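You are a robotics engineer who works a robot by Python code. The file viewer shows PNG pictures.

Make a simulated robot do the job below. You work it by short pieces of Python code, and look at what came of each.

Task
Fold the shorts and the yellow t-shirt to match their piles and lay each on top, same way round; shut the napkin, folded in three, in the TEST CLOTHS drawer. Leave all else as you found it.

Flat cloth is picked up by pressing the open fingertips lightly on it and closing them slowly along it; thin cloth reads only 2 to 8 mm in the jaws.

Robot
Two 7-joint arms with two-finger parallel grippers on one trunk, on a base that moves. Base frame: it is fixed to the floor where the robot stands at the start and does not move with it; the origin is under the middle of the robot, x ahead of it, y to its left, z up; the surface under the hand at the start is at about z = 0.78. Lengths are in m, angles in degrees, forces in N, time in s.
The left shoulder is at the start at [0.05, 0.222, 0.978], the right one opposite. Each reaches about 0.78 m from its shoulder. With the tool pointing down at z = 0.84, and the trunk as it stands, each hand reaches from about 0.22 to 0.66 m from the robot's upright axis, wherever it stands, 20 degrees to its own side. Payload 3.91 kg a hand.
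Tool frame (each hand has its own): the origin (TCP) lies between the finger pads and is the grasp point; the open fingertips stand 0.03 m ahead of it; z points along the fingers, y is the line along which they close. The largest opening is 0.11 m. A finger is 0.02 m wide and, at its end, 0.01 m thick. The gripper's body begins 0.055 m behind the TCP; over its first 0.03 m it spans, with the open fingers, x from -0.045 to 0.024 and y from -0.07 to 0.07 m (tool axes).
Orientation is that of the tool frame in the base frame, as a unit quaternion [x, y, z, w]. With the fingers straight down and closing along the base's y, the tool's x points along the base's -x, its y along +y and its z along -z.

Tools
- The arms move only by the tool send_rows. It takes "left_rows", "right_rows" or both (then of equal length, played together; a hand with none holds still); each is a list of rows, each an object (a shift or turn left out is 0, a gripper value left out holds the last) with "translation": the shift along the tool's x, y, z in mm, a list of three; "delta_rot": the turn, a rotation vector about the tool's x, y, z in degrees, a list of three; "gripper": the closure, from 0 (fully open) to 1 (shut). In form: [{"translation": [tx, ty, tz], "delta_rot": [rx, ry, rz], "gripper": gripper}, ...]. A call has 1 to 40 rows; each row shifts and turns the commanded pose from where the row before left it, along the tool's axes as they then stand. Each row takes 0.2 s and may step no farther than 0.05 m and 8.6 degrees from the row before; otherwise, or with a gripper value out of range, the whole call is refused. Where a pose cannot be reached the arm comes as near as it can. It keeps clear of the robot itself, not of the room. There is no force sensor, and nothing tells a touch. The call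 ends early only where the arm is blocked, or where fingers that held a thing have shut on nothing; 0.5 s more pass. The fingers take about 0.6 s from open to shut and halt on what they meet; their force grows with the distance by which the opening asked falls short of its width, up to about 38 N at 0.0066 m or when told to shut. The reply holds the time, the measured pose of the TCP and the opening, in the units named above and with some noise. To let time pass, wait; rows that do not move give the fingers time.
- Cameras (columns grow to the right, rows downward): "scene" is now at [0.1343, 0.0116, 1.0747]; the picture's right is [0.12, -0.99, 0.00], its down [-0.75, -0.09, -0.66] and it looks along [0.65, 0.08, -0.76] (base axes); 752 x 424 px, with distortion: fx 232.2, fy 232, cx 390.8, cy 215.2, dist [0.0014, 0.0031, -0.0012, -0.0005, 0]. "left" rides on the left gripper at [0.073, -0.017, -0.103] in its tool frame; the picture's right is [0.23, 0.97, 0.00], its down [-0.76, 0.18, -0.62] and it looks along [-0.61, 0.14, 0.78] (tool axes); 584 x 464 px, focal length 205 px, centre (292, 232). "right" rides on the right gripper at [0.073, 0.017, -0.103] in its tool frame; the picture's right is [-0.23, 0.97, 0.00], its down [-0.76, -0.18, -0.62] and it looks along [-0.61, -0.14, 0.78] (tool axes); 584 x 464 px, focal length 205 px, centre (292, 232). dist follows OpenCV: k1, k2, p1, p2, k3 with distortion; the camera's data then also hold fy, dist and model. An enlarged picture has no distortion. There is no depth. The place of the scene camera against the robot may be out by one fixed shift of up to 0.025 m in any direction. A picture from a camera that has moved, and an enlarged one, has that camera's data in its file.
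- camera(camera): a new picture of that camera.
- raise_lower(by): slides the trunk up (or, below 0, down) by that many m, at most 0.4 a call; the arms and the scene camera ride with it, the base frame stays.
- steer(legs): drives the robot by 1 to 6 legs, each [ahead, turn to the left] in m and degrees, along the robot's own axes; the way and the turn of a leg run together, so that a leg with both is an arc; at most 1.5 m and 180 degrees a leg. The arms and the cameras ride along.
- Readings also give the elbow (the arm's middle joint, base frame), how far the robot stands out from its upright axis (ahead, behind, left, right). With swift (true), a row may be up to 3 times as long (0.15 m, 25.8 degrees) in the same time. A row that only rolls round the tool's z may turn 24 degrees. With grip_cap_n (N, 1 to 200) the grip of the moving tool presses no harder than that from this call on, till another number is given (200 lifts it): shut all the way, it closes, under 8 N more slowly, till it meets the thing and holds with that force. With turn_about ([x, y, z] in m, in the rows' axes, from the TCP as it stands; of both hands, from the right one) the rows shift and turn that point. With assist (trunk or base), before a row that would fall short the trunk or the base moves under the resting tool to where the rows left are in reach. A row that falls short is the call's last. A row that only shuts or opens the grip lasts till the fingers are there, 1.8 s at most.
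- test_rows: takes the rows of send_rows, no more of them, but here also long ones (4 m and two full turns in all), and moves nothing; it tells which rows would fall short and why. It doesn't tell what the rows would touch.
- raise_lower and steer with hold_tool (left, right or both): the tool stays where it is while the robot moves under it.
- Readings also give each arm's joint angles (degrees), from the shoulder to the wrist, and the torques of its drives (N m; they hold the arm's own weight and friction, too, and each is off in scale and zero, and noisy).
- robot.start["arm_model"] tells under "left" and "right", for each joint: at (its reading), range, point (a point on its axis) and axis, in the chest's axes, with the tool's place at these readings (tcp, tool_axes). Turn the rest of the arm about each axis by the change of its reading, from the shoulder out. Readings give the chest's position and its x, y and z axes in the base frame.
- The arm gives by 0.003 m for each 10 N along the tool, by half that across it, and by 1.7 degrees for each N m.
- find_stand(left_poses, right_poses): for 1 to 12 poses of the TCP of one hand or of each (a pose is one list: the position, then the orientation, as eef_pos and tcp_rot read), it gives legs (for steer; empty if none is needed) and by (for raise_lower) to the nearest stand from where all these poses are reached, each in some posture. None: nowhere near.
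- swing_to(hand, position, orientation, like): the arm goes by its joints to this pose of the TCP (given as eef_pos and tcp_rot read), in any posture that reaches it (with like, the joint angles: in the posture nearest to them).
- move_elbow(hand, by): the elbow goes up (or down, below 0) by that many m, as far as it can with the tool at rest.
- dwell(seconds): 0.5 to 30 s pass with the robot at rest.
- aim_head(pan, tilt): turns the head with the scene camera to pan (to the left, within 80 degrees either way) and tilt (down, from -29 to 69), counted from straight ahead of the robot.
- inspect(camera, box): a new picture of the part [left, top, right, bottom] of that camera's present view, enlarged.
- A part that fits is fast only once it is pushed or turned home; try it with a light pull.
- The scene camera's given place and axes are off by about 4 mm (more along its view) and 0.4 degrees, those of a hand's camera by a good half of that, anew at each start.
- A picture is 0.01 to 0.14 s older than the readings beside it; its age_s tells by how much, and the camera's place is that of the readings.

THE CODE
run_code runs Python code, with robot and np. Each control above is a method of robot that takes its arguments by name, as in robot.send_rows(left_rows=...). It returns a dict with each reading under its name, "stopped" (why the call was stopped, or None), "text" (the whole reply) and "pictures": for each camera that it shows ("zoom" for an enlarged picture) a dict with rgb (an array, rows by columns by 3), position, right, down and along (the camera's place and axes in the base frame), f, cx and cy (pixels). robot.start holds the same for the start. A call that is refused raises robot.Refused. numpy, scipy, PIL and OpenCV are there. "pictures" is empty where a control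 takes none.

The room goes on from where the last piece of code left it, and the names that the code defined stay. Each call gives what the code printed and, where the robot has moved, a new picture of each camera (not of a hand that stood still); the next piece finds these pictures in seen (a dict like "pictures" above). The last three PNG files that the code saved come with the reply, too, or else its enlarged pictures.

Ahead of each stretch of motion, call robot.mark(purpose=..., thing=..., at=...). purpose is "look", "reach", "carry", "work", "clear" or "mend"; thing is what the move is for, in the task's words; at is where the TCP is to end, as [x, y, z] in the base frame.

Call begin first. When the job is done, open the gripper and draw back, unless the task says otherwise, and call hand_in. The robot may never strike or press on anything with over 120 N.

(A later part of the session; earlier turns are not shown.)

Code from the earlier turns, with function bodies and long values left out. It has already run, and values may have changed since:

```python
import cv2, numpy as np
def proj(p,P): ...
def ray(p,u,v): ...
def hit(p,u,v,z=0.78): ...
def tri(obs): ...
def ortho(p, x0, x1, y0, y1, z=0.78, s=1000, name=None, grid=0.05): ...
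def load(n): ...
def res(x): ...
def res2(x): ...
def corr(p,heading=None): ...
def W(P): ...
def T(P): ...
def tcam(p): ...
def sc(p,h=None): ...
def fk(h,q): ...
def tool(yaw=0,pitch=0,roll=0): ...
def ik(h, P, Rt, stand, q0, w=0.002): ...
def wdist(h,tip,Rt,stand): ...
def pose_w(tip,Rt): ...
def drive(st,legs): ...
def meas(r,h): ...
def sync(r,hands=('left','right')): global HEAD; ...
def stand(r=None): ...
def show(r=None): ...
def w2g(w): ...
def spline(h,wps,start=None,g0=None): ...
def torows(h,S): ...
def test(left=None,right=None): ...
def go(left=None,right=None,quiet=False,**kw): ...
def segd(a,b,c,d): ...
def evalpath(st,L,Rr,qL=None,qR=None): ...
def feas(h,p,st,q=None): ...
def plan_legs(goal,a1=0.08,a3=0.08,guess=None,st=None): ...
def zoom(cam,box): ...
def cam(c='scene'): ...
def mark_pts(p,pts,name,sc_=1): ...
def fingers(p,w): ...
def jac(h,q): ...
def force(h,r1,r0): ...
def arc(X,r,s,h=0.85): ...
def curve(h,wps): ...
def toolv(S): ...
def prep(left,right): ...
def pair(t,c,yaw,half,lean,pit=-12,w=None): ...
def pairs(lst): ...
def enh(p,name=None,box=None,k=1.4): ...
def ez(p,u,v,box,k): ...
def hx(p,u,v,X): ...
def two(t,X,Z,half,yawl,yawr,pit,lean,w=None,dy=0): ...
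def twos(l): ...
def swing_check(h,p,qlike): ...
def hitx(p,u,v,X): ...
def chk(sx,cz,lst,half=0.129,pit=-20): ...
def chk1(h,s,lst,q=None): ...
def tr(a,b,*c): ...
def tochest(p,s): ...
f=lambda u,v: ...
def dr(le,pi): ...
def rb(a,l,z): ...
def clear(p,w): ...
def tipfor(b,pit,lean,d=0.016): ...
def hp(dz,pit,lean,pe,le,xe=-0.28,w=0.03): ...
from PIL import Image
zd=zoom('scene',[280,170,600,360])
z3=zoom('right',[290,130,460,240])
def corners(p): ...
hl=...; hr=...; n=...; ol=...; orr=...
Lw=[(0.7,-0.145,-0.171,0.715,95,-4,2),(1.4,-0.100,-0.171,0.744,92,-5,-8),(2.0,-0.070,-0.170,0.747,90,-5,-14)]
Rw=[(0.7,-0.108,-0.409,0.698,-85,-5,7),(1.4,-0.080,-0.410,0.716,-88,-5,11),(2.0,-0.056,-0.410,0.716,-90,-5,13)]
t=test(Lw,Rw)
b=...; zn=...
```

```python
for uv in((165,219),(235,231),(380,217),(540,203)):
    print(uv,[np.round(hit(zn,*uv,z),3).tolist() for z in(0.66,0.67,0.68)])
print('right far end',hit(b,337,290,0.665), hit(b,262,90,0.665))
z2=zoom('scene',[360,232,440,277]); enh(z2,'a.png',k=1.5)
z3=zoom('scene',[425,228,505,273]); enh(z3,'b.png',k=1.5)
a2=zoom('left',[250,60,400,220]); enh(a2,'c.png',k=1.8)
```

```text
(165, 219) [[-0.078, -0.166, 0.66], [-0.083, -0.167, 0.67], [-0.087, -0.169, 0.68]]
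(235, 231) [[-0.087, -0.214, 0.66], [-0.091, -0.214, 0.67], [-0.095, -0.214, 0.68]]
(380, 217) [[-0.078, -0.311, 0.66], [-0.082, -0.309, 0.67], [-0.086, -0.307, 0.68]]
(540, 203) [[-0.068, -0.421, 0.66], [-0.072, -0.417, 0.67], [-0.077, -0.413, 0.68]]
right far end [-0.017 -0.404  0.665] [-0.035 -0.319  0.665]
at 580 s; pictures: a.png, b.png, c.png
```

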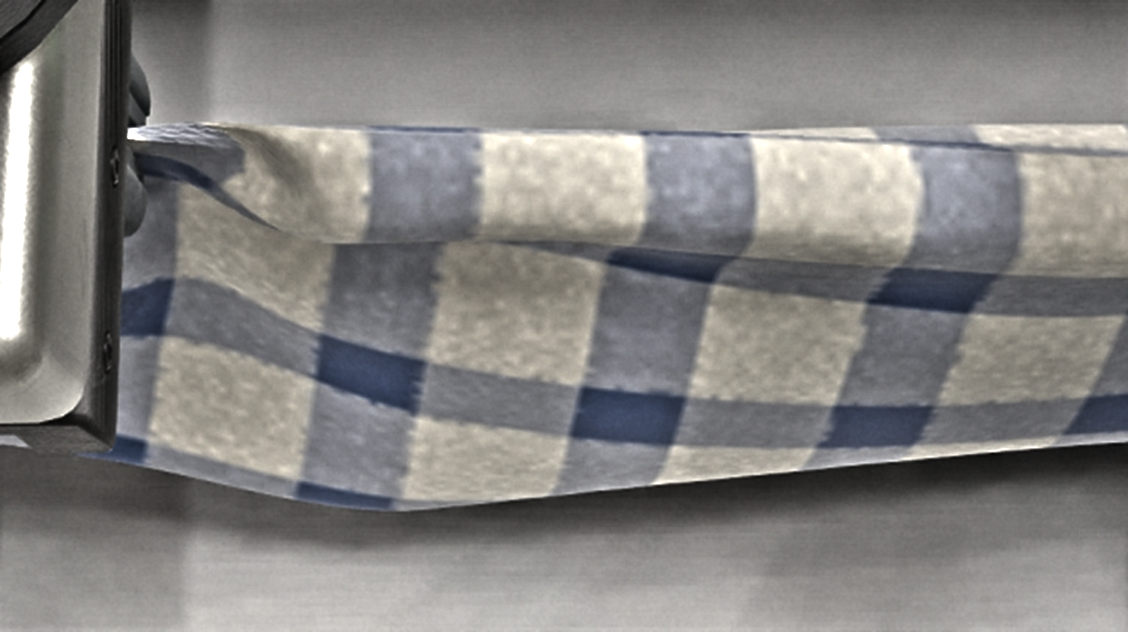

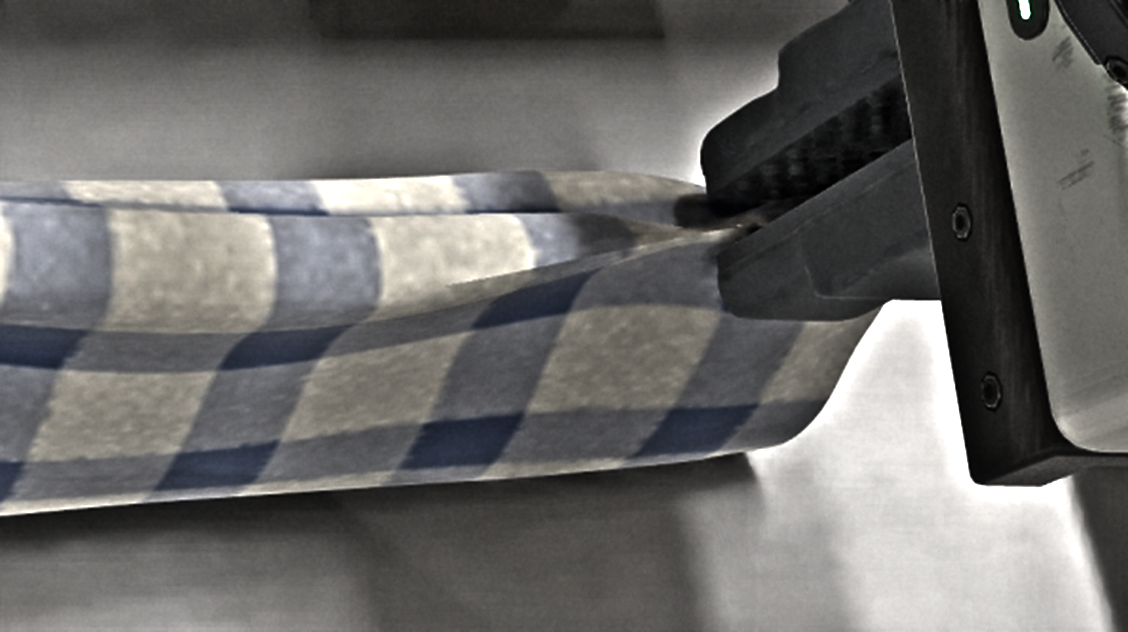

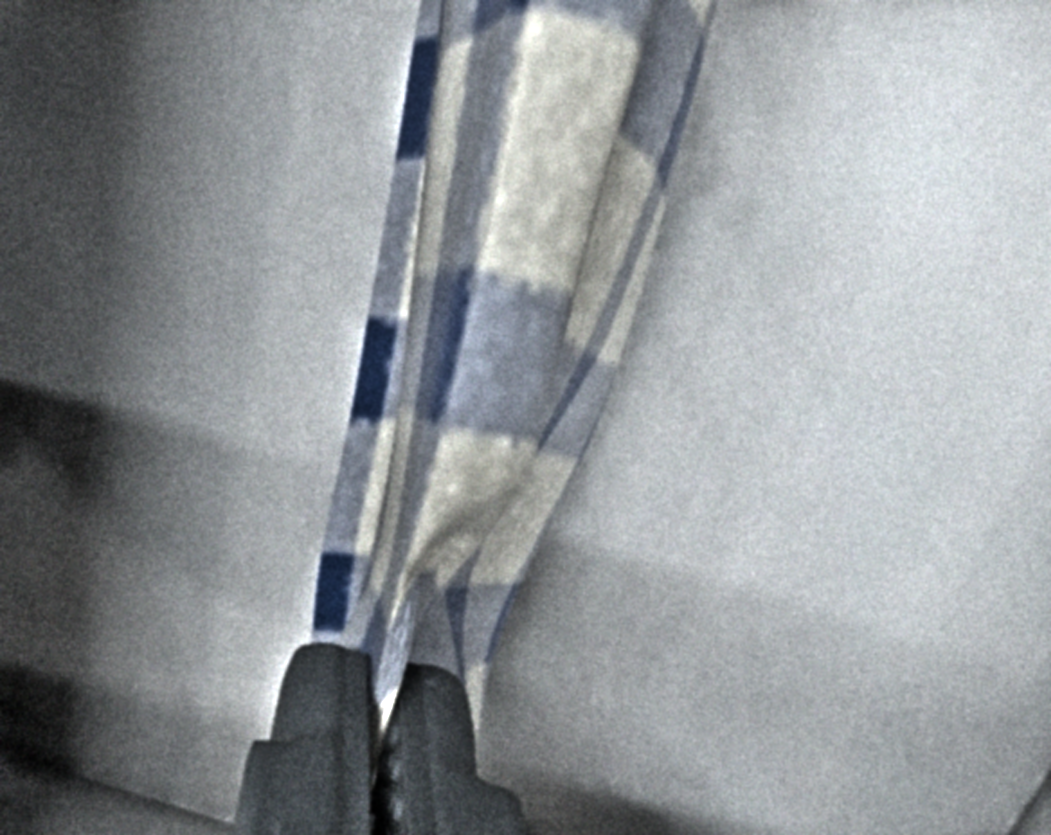

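```python
hr=cam('right'); print('front right floor corner',hit(hr,176,273,0.659))
Lw=[(0.6,-0.110,-0.171,0.741,93,-5,-10),(1.2,-0.144,-0.172,0.718,97,-4,-2),(1.8,-0.163,-0.173,0.692,100,-3,5),(2.3,-0.169,-0.173,0.669,101,-3,9)]
Rw=[(0.6,-0.061,-0.406,0.707,-86,-4,12),(1.2,-0.076,-0.405,0.693,-82,-3,11),(1.8,-0.092,-0.405,0.679,-79,-2,8),(2.3,-0.100,-0.405,0.668,-78,-2,6)]
for l_,r_ in zip(Lw,Rw): print(corners(l_[1:]),corners(r_[1:]),np.linalg.norm(np.array(l_[1:4])-r_[1:4]).round(3))
t=test(Lw,Rw)
if 'every row' in t['text'] and 'short' not in t['text'] and hit(hr,176,273,0.659)[1]<-0.476:
    robot.mark(purpose='mend',thing='napkin',at=W([-0.164,-0.173,0.699]).tolist())
    r=go(Lw,Rw)
    hl=cam('left'); hr=cam('right')
    zn=zoom('scene',[300,200,560,346]); ortho(zn,-0.21,0.02,-0.48,-0.09,z=0.663,s=3000,name='o.png',grid=0.02)
    ol=ortho(hl,-0.21,0.0,-0.29,-0.12,z=0.663,s=3500,grid=0.02); orr=ortho(hr,-0.21,0.0,-0.46,-0.29,z=0.663,s=3500,grid=0.02)
    n=min(len(ol),len(orr)); Image.fromarray(np.hstack([ol[:n],orr[:n]])).save('o2.png')
```

```text
front right floor corner [-0.197 -0.48   0.659]
[[-0.058, -0.116, 0.833], [-0.196, -0.123, 0.808], [-0.055, -0.185, 0.839], [-0.193, -0.192, 0.814]] [[-0.143, -0.463, 0.772], [-0.006, -0.453, 0.801], [-0.148, -0.394, 0.777], [-0.012, -0.385, 0.806]] 0.242
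[[-0.084, -0.113, 0.802], [-0.222, -0.13, 0.797], [-0.075, -0.182, 0.807], [-0.214, -0.199, 0.802]] [[-0.153, -0.466, 0.761], [-0.017, -0.447, 0.787], [-0.163, -0.398, 0.764], [-0.027, -0.378, 0.791]] 0.244
[[-0.096, -0.111, 0.768], [-0.233, -0.135, 0.78], [-0.084, -0.179, 0.772], [-0.221, -0.203, 0.784]] [[-0.162, -0.467, 0.752], [-0.026, -0.441, 0.771], [-0.176, -0.4, 0.754], [-0.04, -0.373, 0.774]] 0.243
[[-0.098, -0.109, 0.74], [-0.234, -0.135, 0.761], [-0.084, -0.176, 0.743], [-0.22, -0.203, 0.765]] [[-0.167, -0.468, 0.744], [-0.03, -0.439, 0.758], [-0.181, -0.401, 0.746], [-0.045, -0.372, 0.761]] 0.242
left 12 max step mm 13.8 deg 3.1
right 12 max step mm 7.1 deg 1.5
every row is in reach
t 583.1 stopped None stand [-0.426 -0.234 -0.25   1.088]
  left [-0.1691, -0.1727, 0.6685, 101.1543, -3.1072, 8.8687] w 0.0026 elbow [-0.101  0.095  1.025] q [79.1, 24.3, -122.6, 116.6, -109.9, 56.9, 19.6] tau [10.23, -0.68, 4.76, 1.96, 0.28, -0.14, 0.08]
  right [-0.1005, -0.4052, 0.6686, -77.9854, -1.717, 6.1523] w 0.0073 elbow [-0.24  -0.675  0.938] q [40.9, 51.2, -77.8, 120.7, -133.7, 77.5, -32.7] tau [8.34, 3.25, 4.48, 4.15, -0.15, -0.12, 0.0]
at 583 s; pictures: scene, right, left, o.png, o2.png
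```

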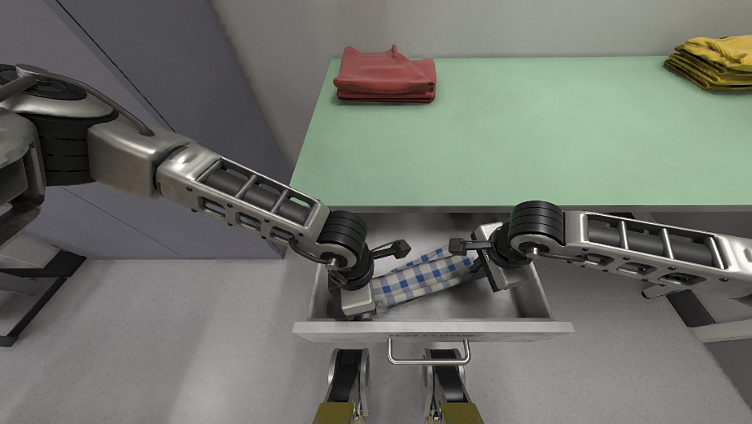

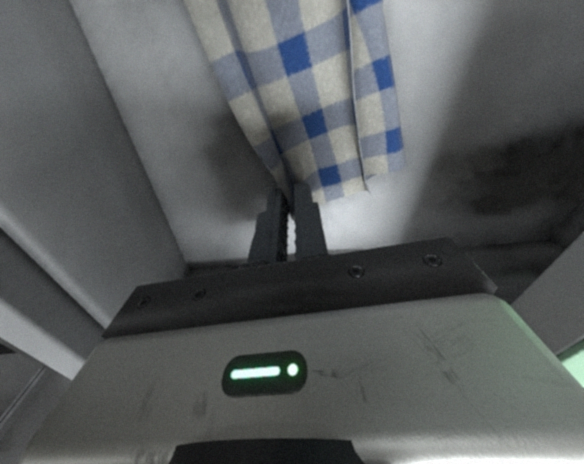

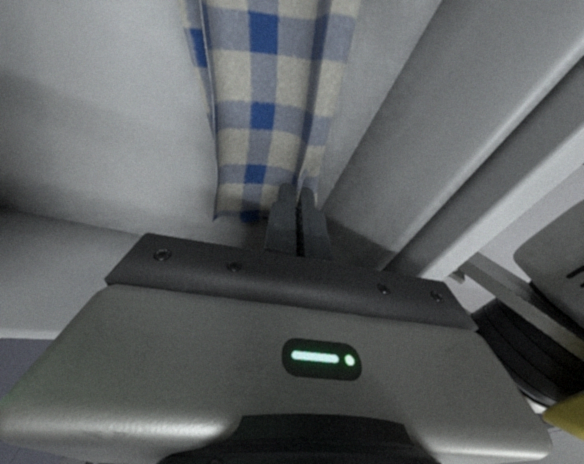

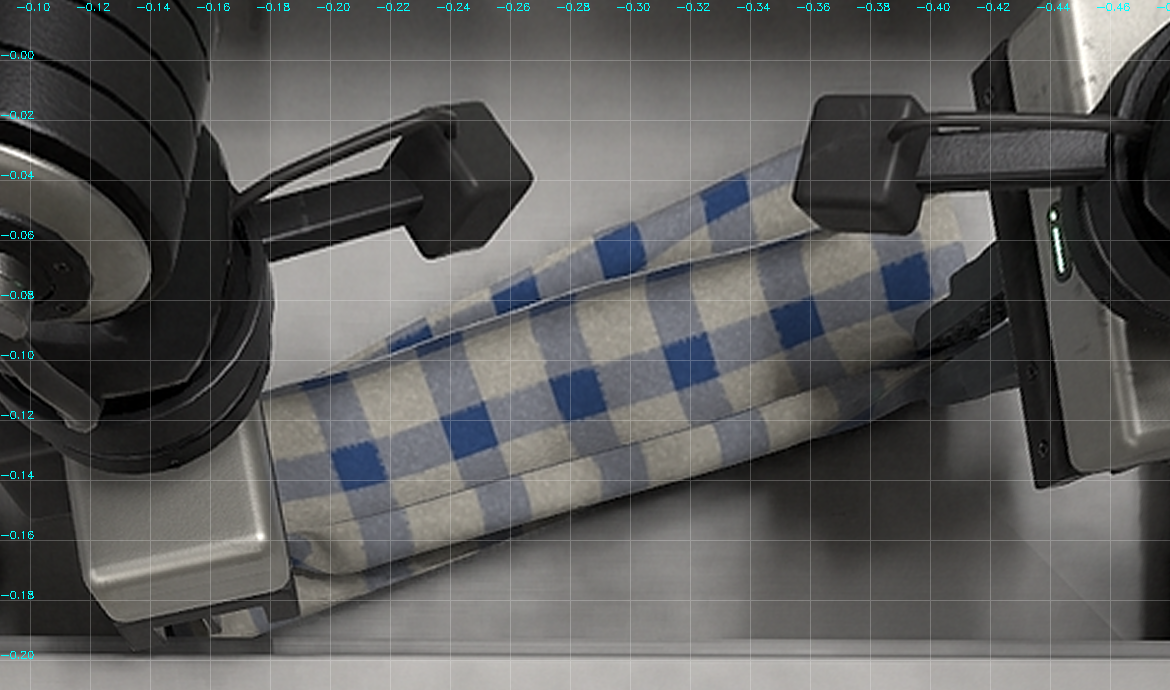

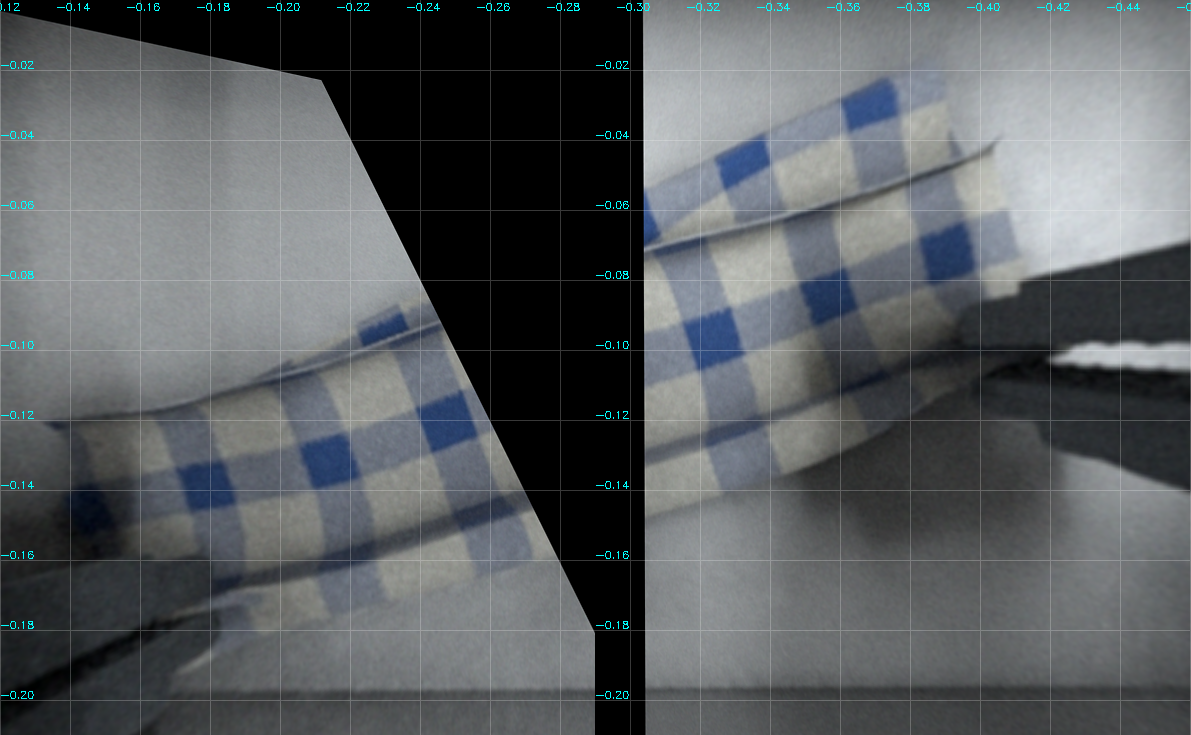

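```python
pn=cam('scene')
zd2=zoom('scene',[280,200,600,380]); Image.fromarray(zd2['rgb']).save('zd.png')
o1=ortho(zd,-0.30,-0.16,-0.54,-0.04,z=0.745,s=2400,grid=0.02); o2=ortho(zd2,-0.30,-0.16,-0.54,-0.04,z=0.745,s=2400,grid=0.02)
Image.fromarray(np.vstack([o1,o2])).save('o.png')
a=zoom('left',[190,120,430,310]); enh(a,'a.png',k=1.7)
```

```text
at 583 s; pictures: zd.png, o.png, a.png
```

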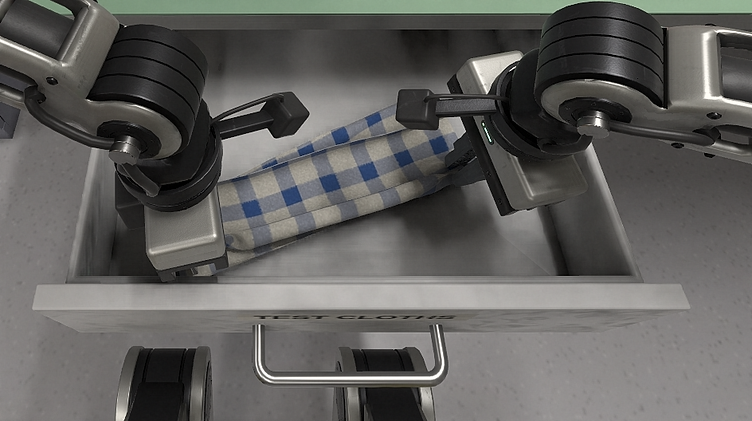

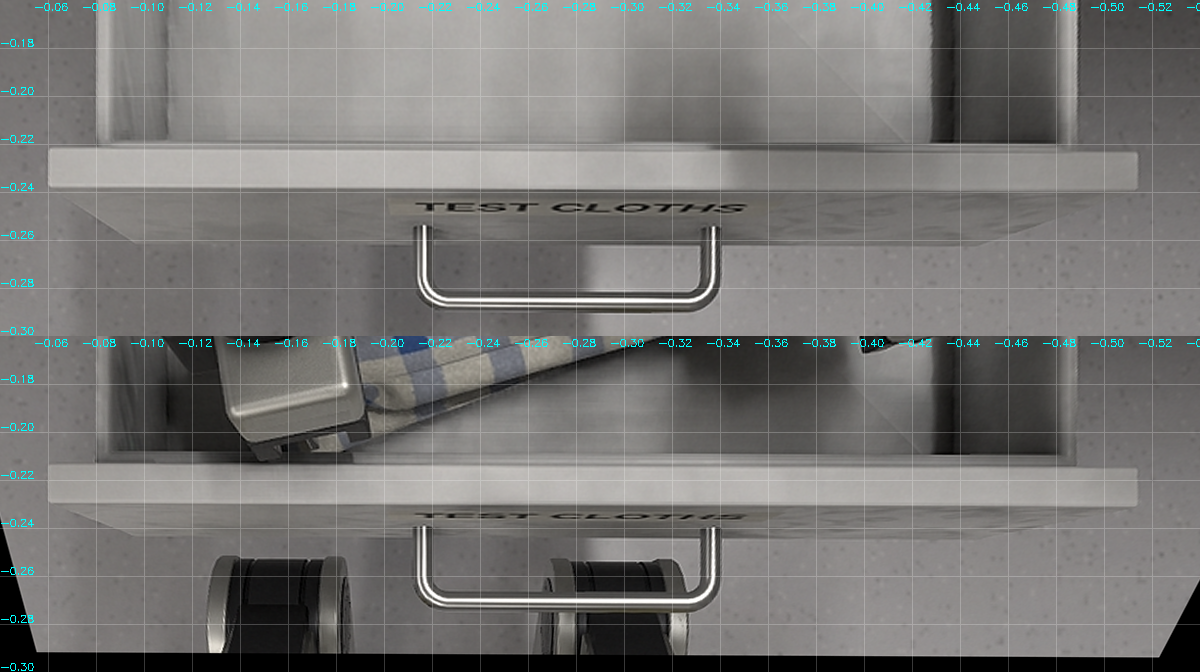

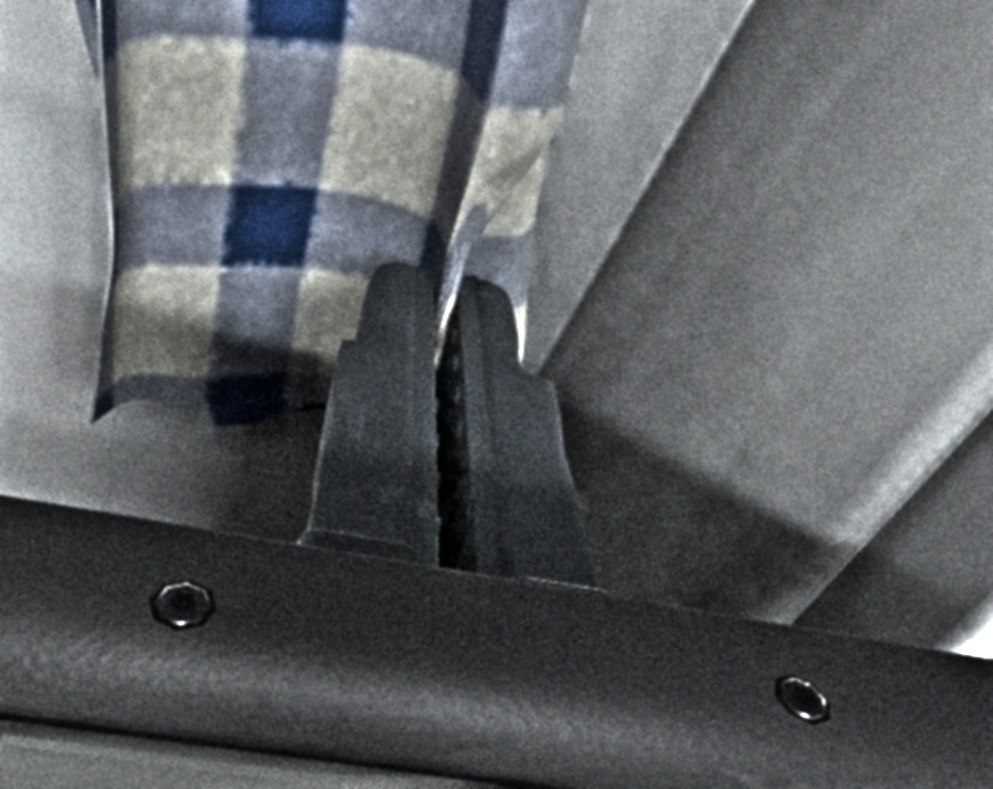

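```python
Lw=[(0.6,-0.150,-0.170,0.699,99,-3,6),(1.2,-0.112,-0.167,0.703,95,-3,2),(1.7,-0.118,-0.166,0.684,95,-3,2),(2.1,-0.131,-0.166,0.670,96,-3,3)]
Rw=[(1.0,-0.100,-0.406,0.670,-81,-2,6),(2.1,-0.100,-0.406,0.669,-83,-2,6)]
for l_ in Lw: print(corners(l_[1:]))
t=test(Lw,Rw)
if 'every row' in t['text'] and 'short' not in t['text']:
    robot.mark(purpose='mend',thing='napkin',at=W([-0.13,-0.166,0.70]).tolist())
    r=go(Lw,Rw)
    hl=cam('left'); hr=cam('right')
    zn=zoom('scene',[300,200,560,346]); ortho(zn,-0.21,0.02,-0.48,-0.09,z=0.663,s=3000,name='o.png',grid=0.02)
    ol=ortho(hl,-0.21,0.0,-0.29,-0.12,z=0.663,s=3500,grid=0.02); orr=ortho(hr,-0.21,0.0,-0.46,-0.29,z=0.663,s=3500,grid=0.02)
    n=min(len(ol),len(orr)); Image.fromarray(np.hstack([ol[:n],orr[:n]])).save('o2.png')
```

```text
[[-0.08, -0.109, 0.774], [-0.218, -0.131, 0.788], [-0.069, -0.177, 0.777], [-0.207, -0.199, 0.792]]
[[-0.044, -0.111, 0.783], [-0.183, -0.124, 0.788], [-0.038, -0.18, 0.787], [-0.177, -0.192, 0.792]]
[[-0.05, -0.11, 0.764], [-0.189, -0.123, 0.769], [-0.044, -0.179, 0.768], [-0.183, -0.191, 0.773]]
[[-0.062, -0.109, 0.749], [-0.201, -0.124, 0.756], [-0.055, -0.178, 0.752], [-0.194, -0.192, 0.76]]
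left 11 max step mm 15.3 deg 2.4
right 11 max step mm 0.6 deg 0.7
every row is in reach
t 585.7 stopped None stand [-0.426 -0.234 -0.25   1.088]
  left [-0.1308, -0.166, 0.6694, 95.8173, -2.9171, 2.7939] w 0.0026 elbow [-0.098  0.093  1.036] q [81.6, 23.8, -123.5, 114.3, -112.6, 57.4, 14.4] tau [10.67, -0.78, 4.7, 1.51, 0.1, -0.07, 0.05]
  right [-0.0999, -0.4063, 0.6698, -82.8093, -1.8307, 5.899] w 0.0073 elbow [-0.241 -0.675  0.937] q [40.3, 51.0, -76.8, 120.6, -133.9, 78.4, -28.2] tau [8.34, 2.71, 4.23, 4.09, -0.07, -0.07, -0.01]
at 586 s; pictures: scene, right, left, o.png, o2.png
```

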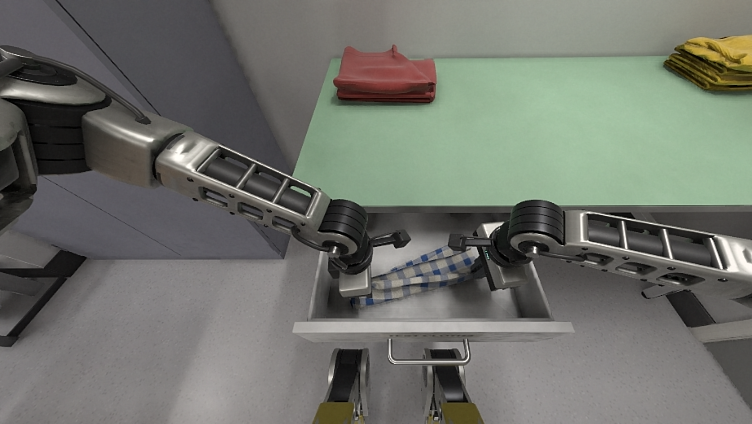

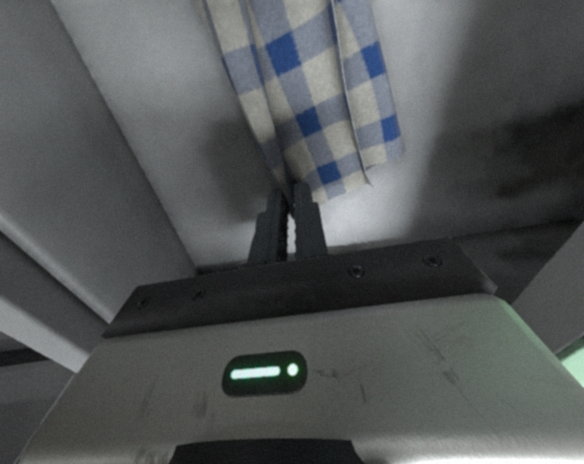

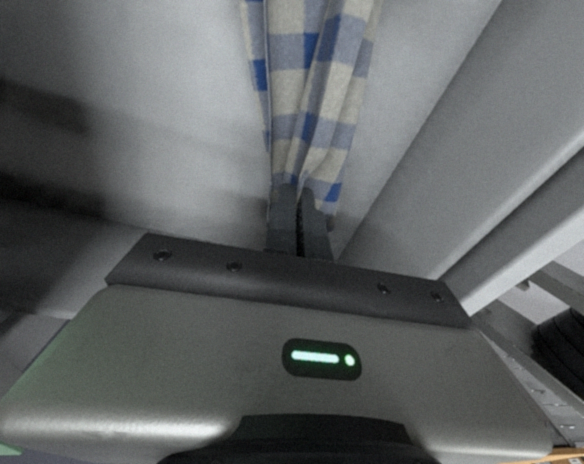

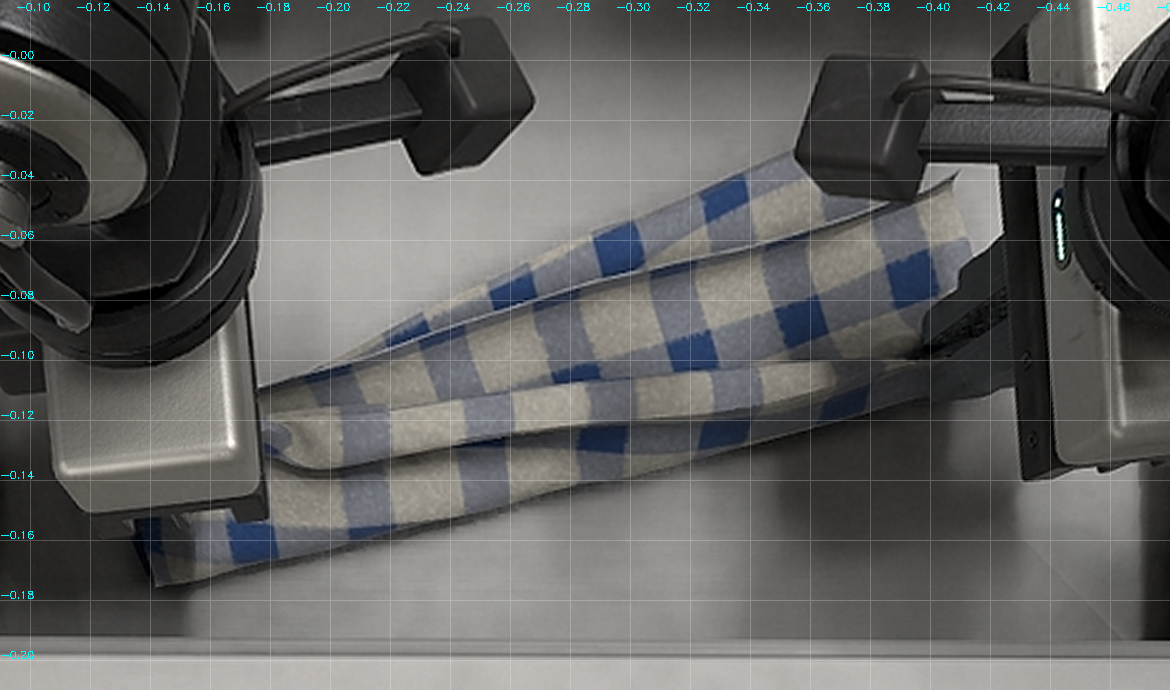

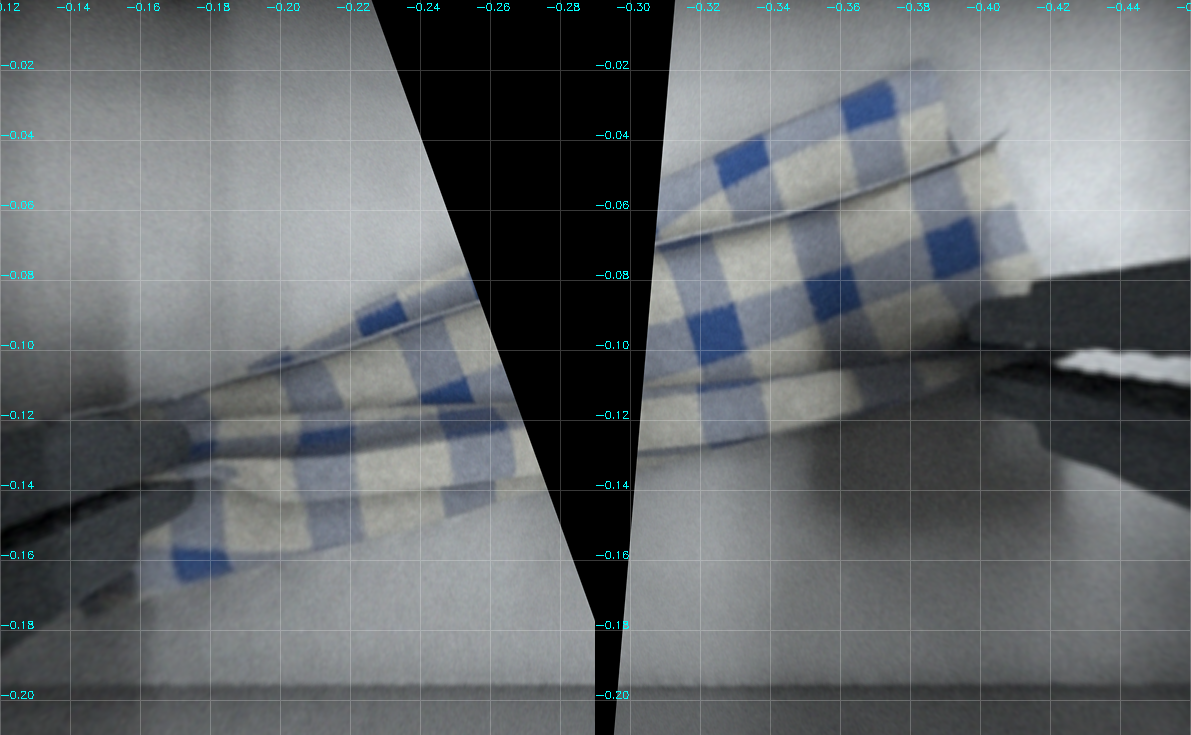

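```python
def pair(t,l,r_,yl,yr,ll,lr,D=0.243,yc=-0.286,pit=-4):
    dy=np.sqrt(D**2-(l[0]-r_[0])**2-(l[1]-r_[1])**2)/2
    return (t,l[0],yc+dy,l[1],90+yl,pit,-ll),(t,r_[0],yc-dy,r_[1],-90+yr,pit,lr)
PP=[pair(0.7,(-0.162,0.694),(-0.101,0.690),9,9,-5,7),
    pair(1.4,(-0.150,0.732),(-0.088,0.728),9,9,2,11),
    pair(2.1,(-0.098,0.760),(-0.062,0.752),5,5,14,16),
    pair(2.9,(-0.036,0.760),(-0.040,0.755),0,0,24,18)]
Lw=[p[0] for p in PP]; Rw=[p[1] for p in PP]
for l_,r_ in zip(Lw,Rw): print(corners(l_[1:]),corners(r_[1:]))
t=test(Lw,Rw)
if 'every row' in t['text'] and 'short' not in t['text']:
    robot.mark(purpose='mend',thing='napkin',at=W([-0.048,-0.165,0.787]).tolist())
    r=go(Lw,Rw)
    a=zoom('left',[130,0,450,260]); b=zoom('right',[134,0,454,260])
    Image.fromarray(a['rgb']).save('a.png'); Image.fromarray(b['rgb']).save('b.png')
    zn=zoom('scene',[345,205,505,295]); enh(zn,'zn.png',k=1.6)
```

```text
[[-0.094, -0.106, 0.769], [-0.232, -0.128, 0.781], [-0.083, -0.174, 0.774], [-0.221, -0.196, 0.786]] [[-0.172, -0.466, 0.763], [-0.034, -0.444, 0.78], [-0.183, -0.398, 0.767], [-0.046, -0.377, 0.784]]
[[-0.092, -0.108, 0.816], [-0.23, -0.13, 0.811], [-0.081, -0.176, 0.821], [-0.219, -0.198, 0.816]] [[-0.163, -0.467, 0.795], [-0.028, -0.445, 0.822], [-0.175, -0.399, 0.8], [-0.039, -0.378, 0.826]]
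[[-0.054, -0.111, 0.856], [-0.19, -0.123, 0.822], [-0.05, -0.18, 0.861], [-0.185, -0.192, 0.827]] [[-0.147, -0.465, 0.811], [-0.013, -0.453, 0.85], [-0.154, -0.396, 0.816], [-0.02, -0.384, 0.854]]
[[-0.005, -0.114, 0.863], [-0.133, -0.114, 0.806], [-0.007, -0.183, 0.867], [-0.135, -0.183, 0.811]] [[-0.132, -0.458, 0.811], [0.001, -0.458, 0.854], [-0.133, -0.389, 0.816], [-0.0, -0.389, 0.859]]
left 15 max step mm 17.1 deg 3.9
right 15 max step mm 12.2 deg 2.1
every row is in reach
t 589.8 stopped None stand [-0.426 -0.234 -0.25   1.092]
  left [-0.0362, -0.164, 0.7594, 90.0225, -4.0896, -24.119] w 0.0026 elbow [-0.098  0.103  1.098] q [93.5, 25.9, -122.9, 123.5, -132.9, 65.4, 22.0] tau [11.0, -0.17, 4.98, 0.38, -0.29, 0.24, 0.06]
  right [-0.04, -0.4078, 0.7559, -89.8494, -3.8315, 17.7597] w 0.0073 elbow [-0.23  -0.684  0.965] q [46.4, 53.4, -69.5, 126.8, -134.2, 81.8, -21.9] tau [9.27, 3.54, 5.13, 3.08, -0.27, 0.02, -0.04]
at 590 s; pictures: scene, right, left, a.png, b.png, zn.png
```

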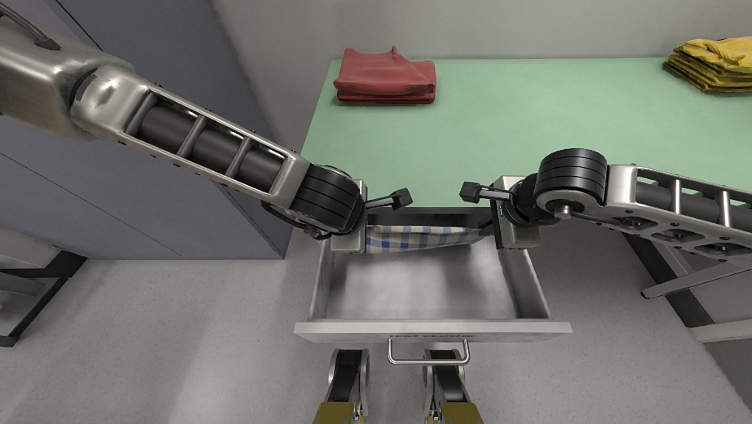

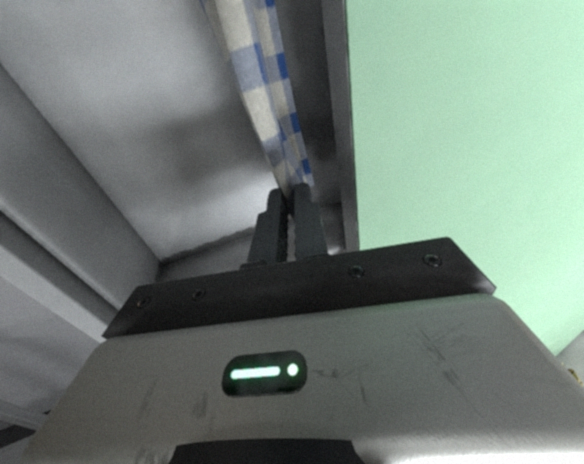

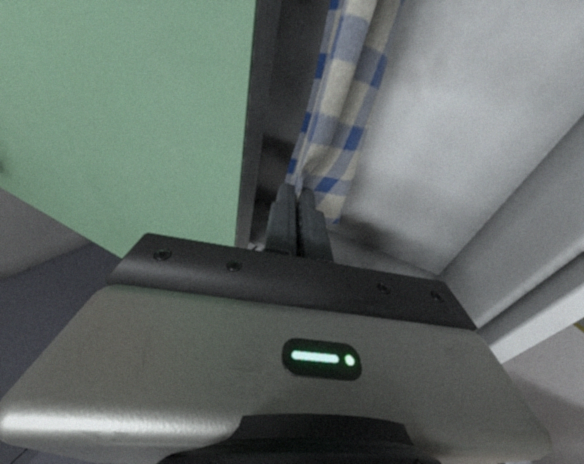

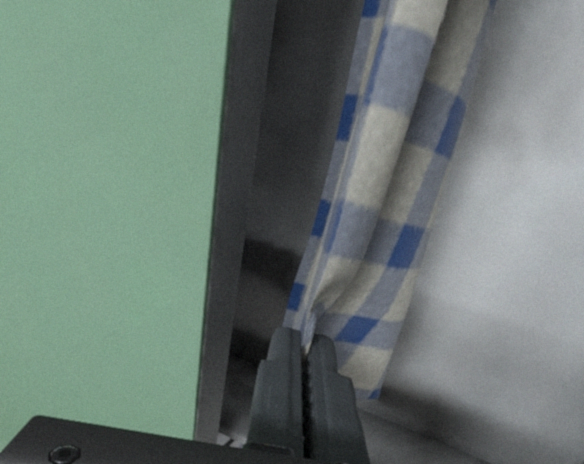

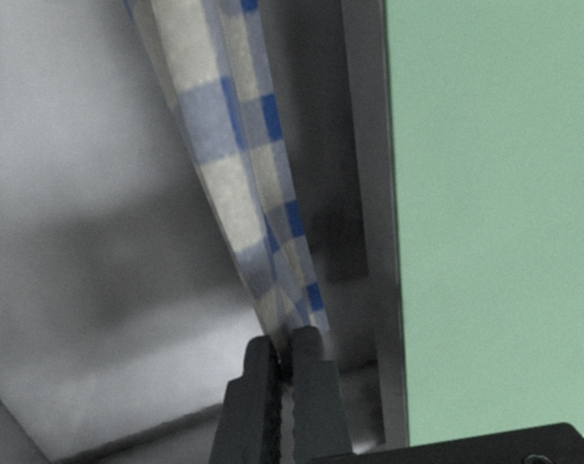

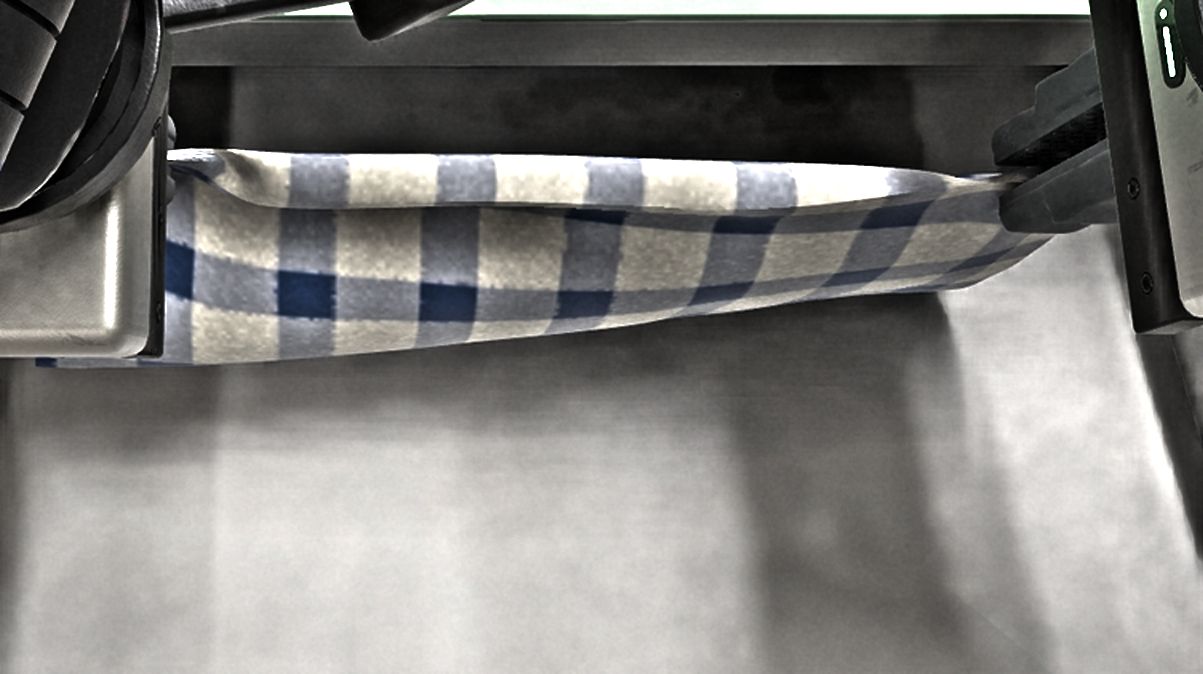

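```python
print(tr((zn,38/1.6,366/1.6),(a,378,399)))
for uv in((38,366),(300,361),(600,329),(800,301),(960,288)):
    print(uv,[np.round(hit(zn,uv[0]/1.6,uv[1]/1.6,z),3).tolist() for z in(0.66,0.675,0.69)])
b2=zoom('right',[230,90,380,230]); enh(b2,'b.png',k=1.7)
a2=zoom('left',[250,100,400,240]); enh(a2,'a.png',k=1.7)
```

```text
([-0.0723, -0.1313, 0.7066], [[1.8, 1.5], [-1.6, 1.1]])
(38, 366) [[-0.049, -0.121, 0.66], [-0.056, -0.124, 0.675], [-0.064, -0.127, 0.69]]
(300, 361) [[-0.048, -0.204, 0.66], [-0.055, -0.205, 0.675], [-0.062, -0.205, 0.69]]
(600, 329) [[-0.037, -0.301, 0.66], [-0.045, -0.298, 0.675], [-0.052, -0.296, 0.69]]
(800, 301) [[-0.027, -0.366, 0.66], [-0.035, -0.362, 0.675], [-0.043, -0.358, 0.69]]
(960, 288) [[-0.023, -0.419, 0.66], [-0.031, -0.413, 0.675], [-0.039, -0.407, 0.69]]
at 590 s; pictures: b.png, a.png
```

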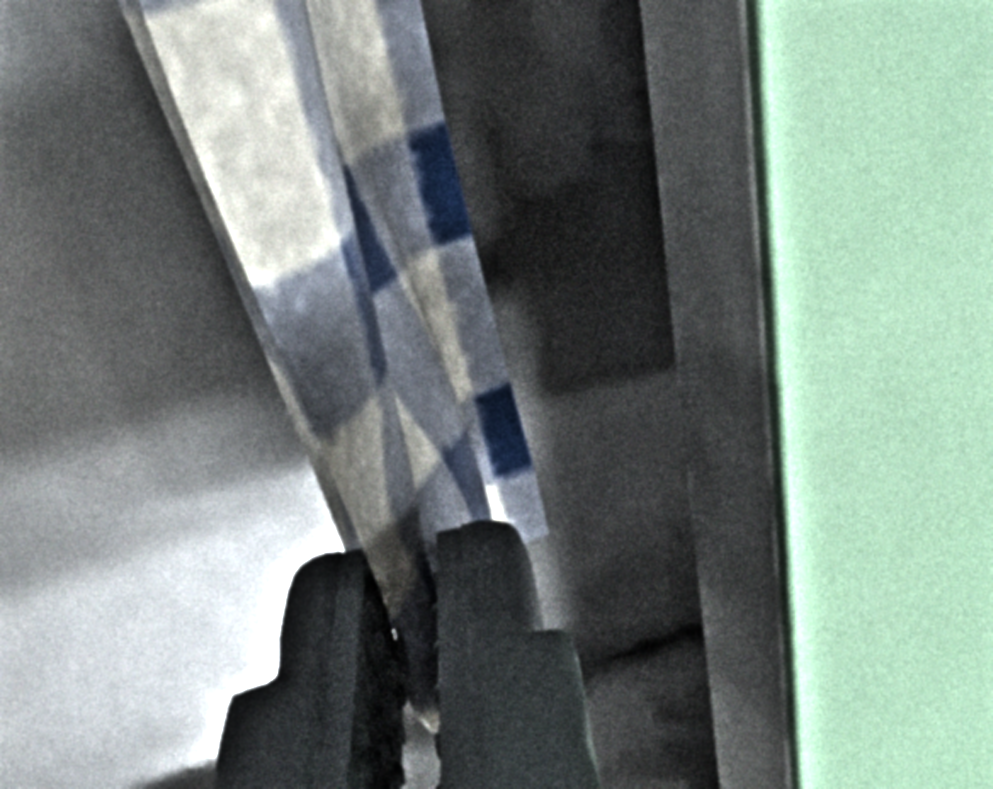

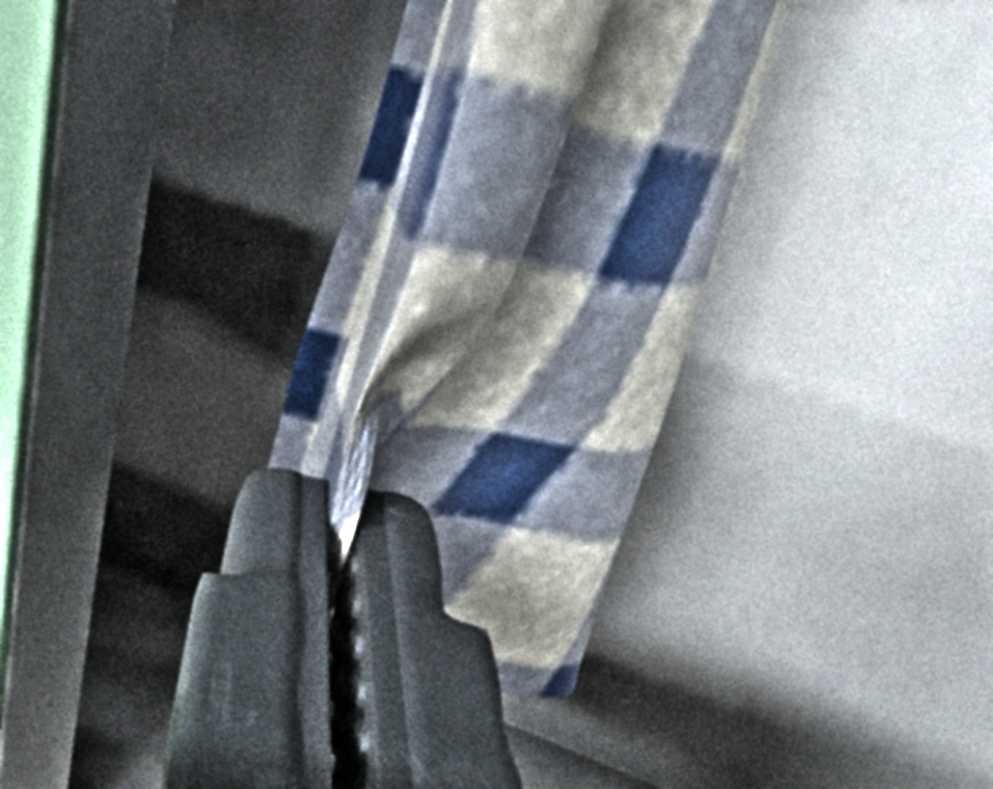

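```python
PP=[pair(0.7,(-0.075,0.735),(-0.078,0.735),0,0,17,14),
    pair(1.4,(-0.115,0.700),(-0.115,0.700),0,0,6,6),
    pair(2.1,(-0.140,0.671),(-0.138,0.671),0,0,0,0)]
Lw=[p[0]+(0.0,) for p in PP]; Rw=[p[1]+(0.0,) for p in PP]
yl,yr=Lw[-1][2],Rw[-1][2]
Lw+=[(2.3,-0.140,yl,0.671,90,-4,0,0.0),(2.9,-0.141,yl,0.677,90,-4,0,0.028),(3.5,-0.138,yl+0.002,0.712,90,-4,-1,0.028),(4.1,-0.098,yl+0.005,0.718,90,-4,-4,0.028)]
Rw+=[(2.3,-0.138,yr,0.671,-90,-4,0,0.0),(2.9,-0.139,yr,0.677,-90,-4,0,0.028),(3.5,-0.136,yr,0.712,-90,-4,1,0.028),(4.1,-0.096,yr,0.718,-90,-4,4,0.028)]
for l_,r_ in zip(Lw,Rw): print(corners(l_[1:7]),corners(r_[1:7]))
t=test(Lw,Rw)
if 'every row' in t['text'] and 'short' not in t['text']:
    robot.mark(purpose='mend',thing='napkin',at=W([-0.10,-0.16,0.748]).tolist())
    r=go(Lw,Rw)
    hl=cam('left'); hr=cam('right')
    a=zoom('left',[170,70,410,260]); b=zoom('right',[174,70,414,260])
    Image.fromarray(a['rgb']).save('a.png'); Image.fromarray(b['rgb']).save('b.png')
    zn=zoom('scene',[330,220,520,327]); enh(zn,'zn.png',k=1.6)
```

```text
[[-0.032, -0.114, 0.834], [-0.166, -0.114, 0.793], [-0.033, -0.183, 0.838], [-0.167, -0.183, 0.797]] [[-0.166, -0.458, 0.797], [-0.03, -0.458, 0.831], [-0.167, -0.389, 0.802], [-0.031, -0.389, 0.836]]
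[[-0.054, -0.114, 0.789], [-0.193, -0.114, 0.774], [-0.054, -0.183, 0.793], [-0.194, -0.183, 0.779]] [[-0.193, -0.458, 0.774], [-0.054, -0.458, 0.789], [-0.194, -0.389, 0.779], [-0.054, -0.389, 0.793]]
[[-0.07, -0.114, 0.753], [-0.21, -0.114, 0.753], [-0.07, -0.183, 0.757], [-0.21, -0.183, 0.757]] [[-0.208, -0.458, 0.753], [-0.068, -0.458, 0.753], [-0.208, -0.389, 0.757], [-0.068, -0.389, 0.757]]
[[-0.07, -0.114, 0.753], [-0.21, -0.114, 0.753], [-0.07, -0.183, 0.757], [-0.21, -0.183, 0.757]] [[-0.208, -0.458, 0.753], [-0.068, -0.458, 0.753], [-0.208, -0.389, 0.757], [-0.068, -0.389, 0.757]]
[[-0.071, -0.114, 0.759], [-0.211, -0.114, 0.759], [-0.071, -0.183, 0.763], [-0.211, -0.183, 0.763]] [[-0.209, -0.458, 0.759], [-0.069, -0.458, 0.759], [-0.209, -0.389, 0.763], [-0.069, -0.389, 0.763]]
[[-0.069, -0.112, 0.795], [-0.209, -0.112, 0.792], [-0.07, -0.181, 0.8], [-0.209, -0.181, 0.797]] [[-0.207, -0.458, 0.792], [-0.067, -0.458, 0.795], [-0.207, -0.389, 0.797], [-0.068, -0.389, 0.8]]
[[-0.034, -0.109, 0.804], [-0.174, -0.109, 0.795], [-0.034, -0.178, 0.809], [-0.174, -0.178, 0.799]] [[-0.172, -0.458, 0.795], [-0.032, -0.458, 0.804], [-0.172, -0.389, 0.799], [-0.032, -0.389, 0.809]]
left 21 max step mm 17.1 deg 3.4
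right 21 max step mm 17.0 deg 2.5
every row is in reach
t 594.5 stopped None stand [-0.426 -0.234 -0.25   1.091]
  left [-0.0978, -0.1585, 0.7184, 90.0148, -3.981, -3.9748] w 0.0281 elbow [-0.099  0.107  1.081] q [90.1, 26.7, -123.4, 119.5, -113.1, 58.0, 10.1] tau [11.01, -0.34, 5.05, 1.35, -0.04, -0.06, 0.08]
  right [-0.0965, -0.4078, 0.7191, -90.0275, -4.2192, 3.9055] w 0.0283 elbow [-0.238 -0.682  0.954] q [42.9, 53.2, -70.7, 125.0, -125.1, 83.7, -22.9] tau [8.6, 3.58, 4.62, 3.65, -0.05, -0.21, -0.03]
at 595 s; pictures: scene, right, left, a.png, b.png, zn.png
```

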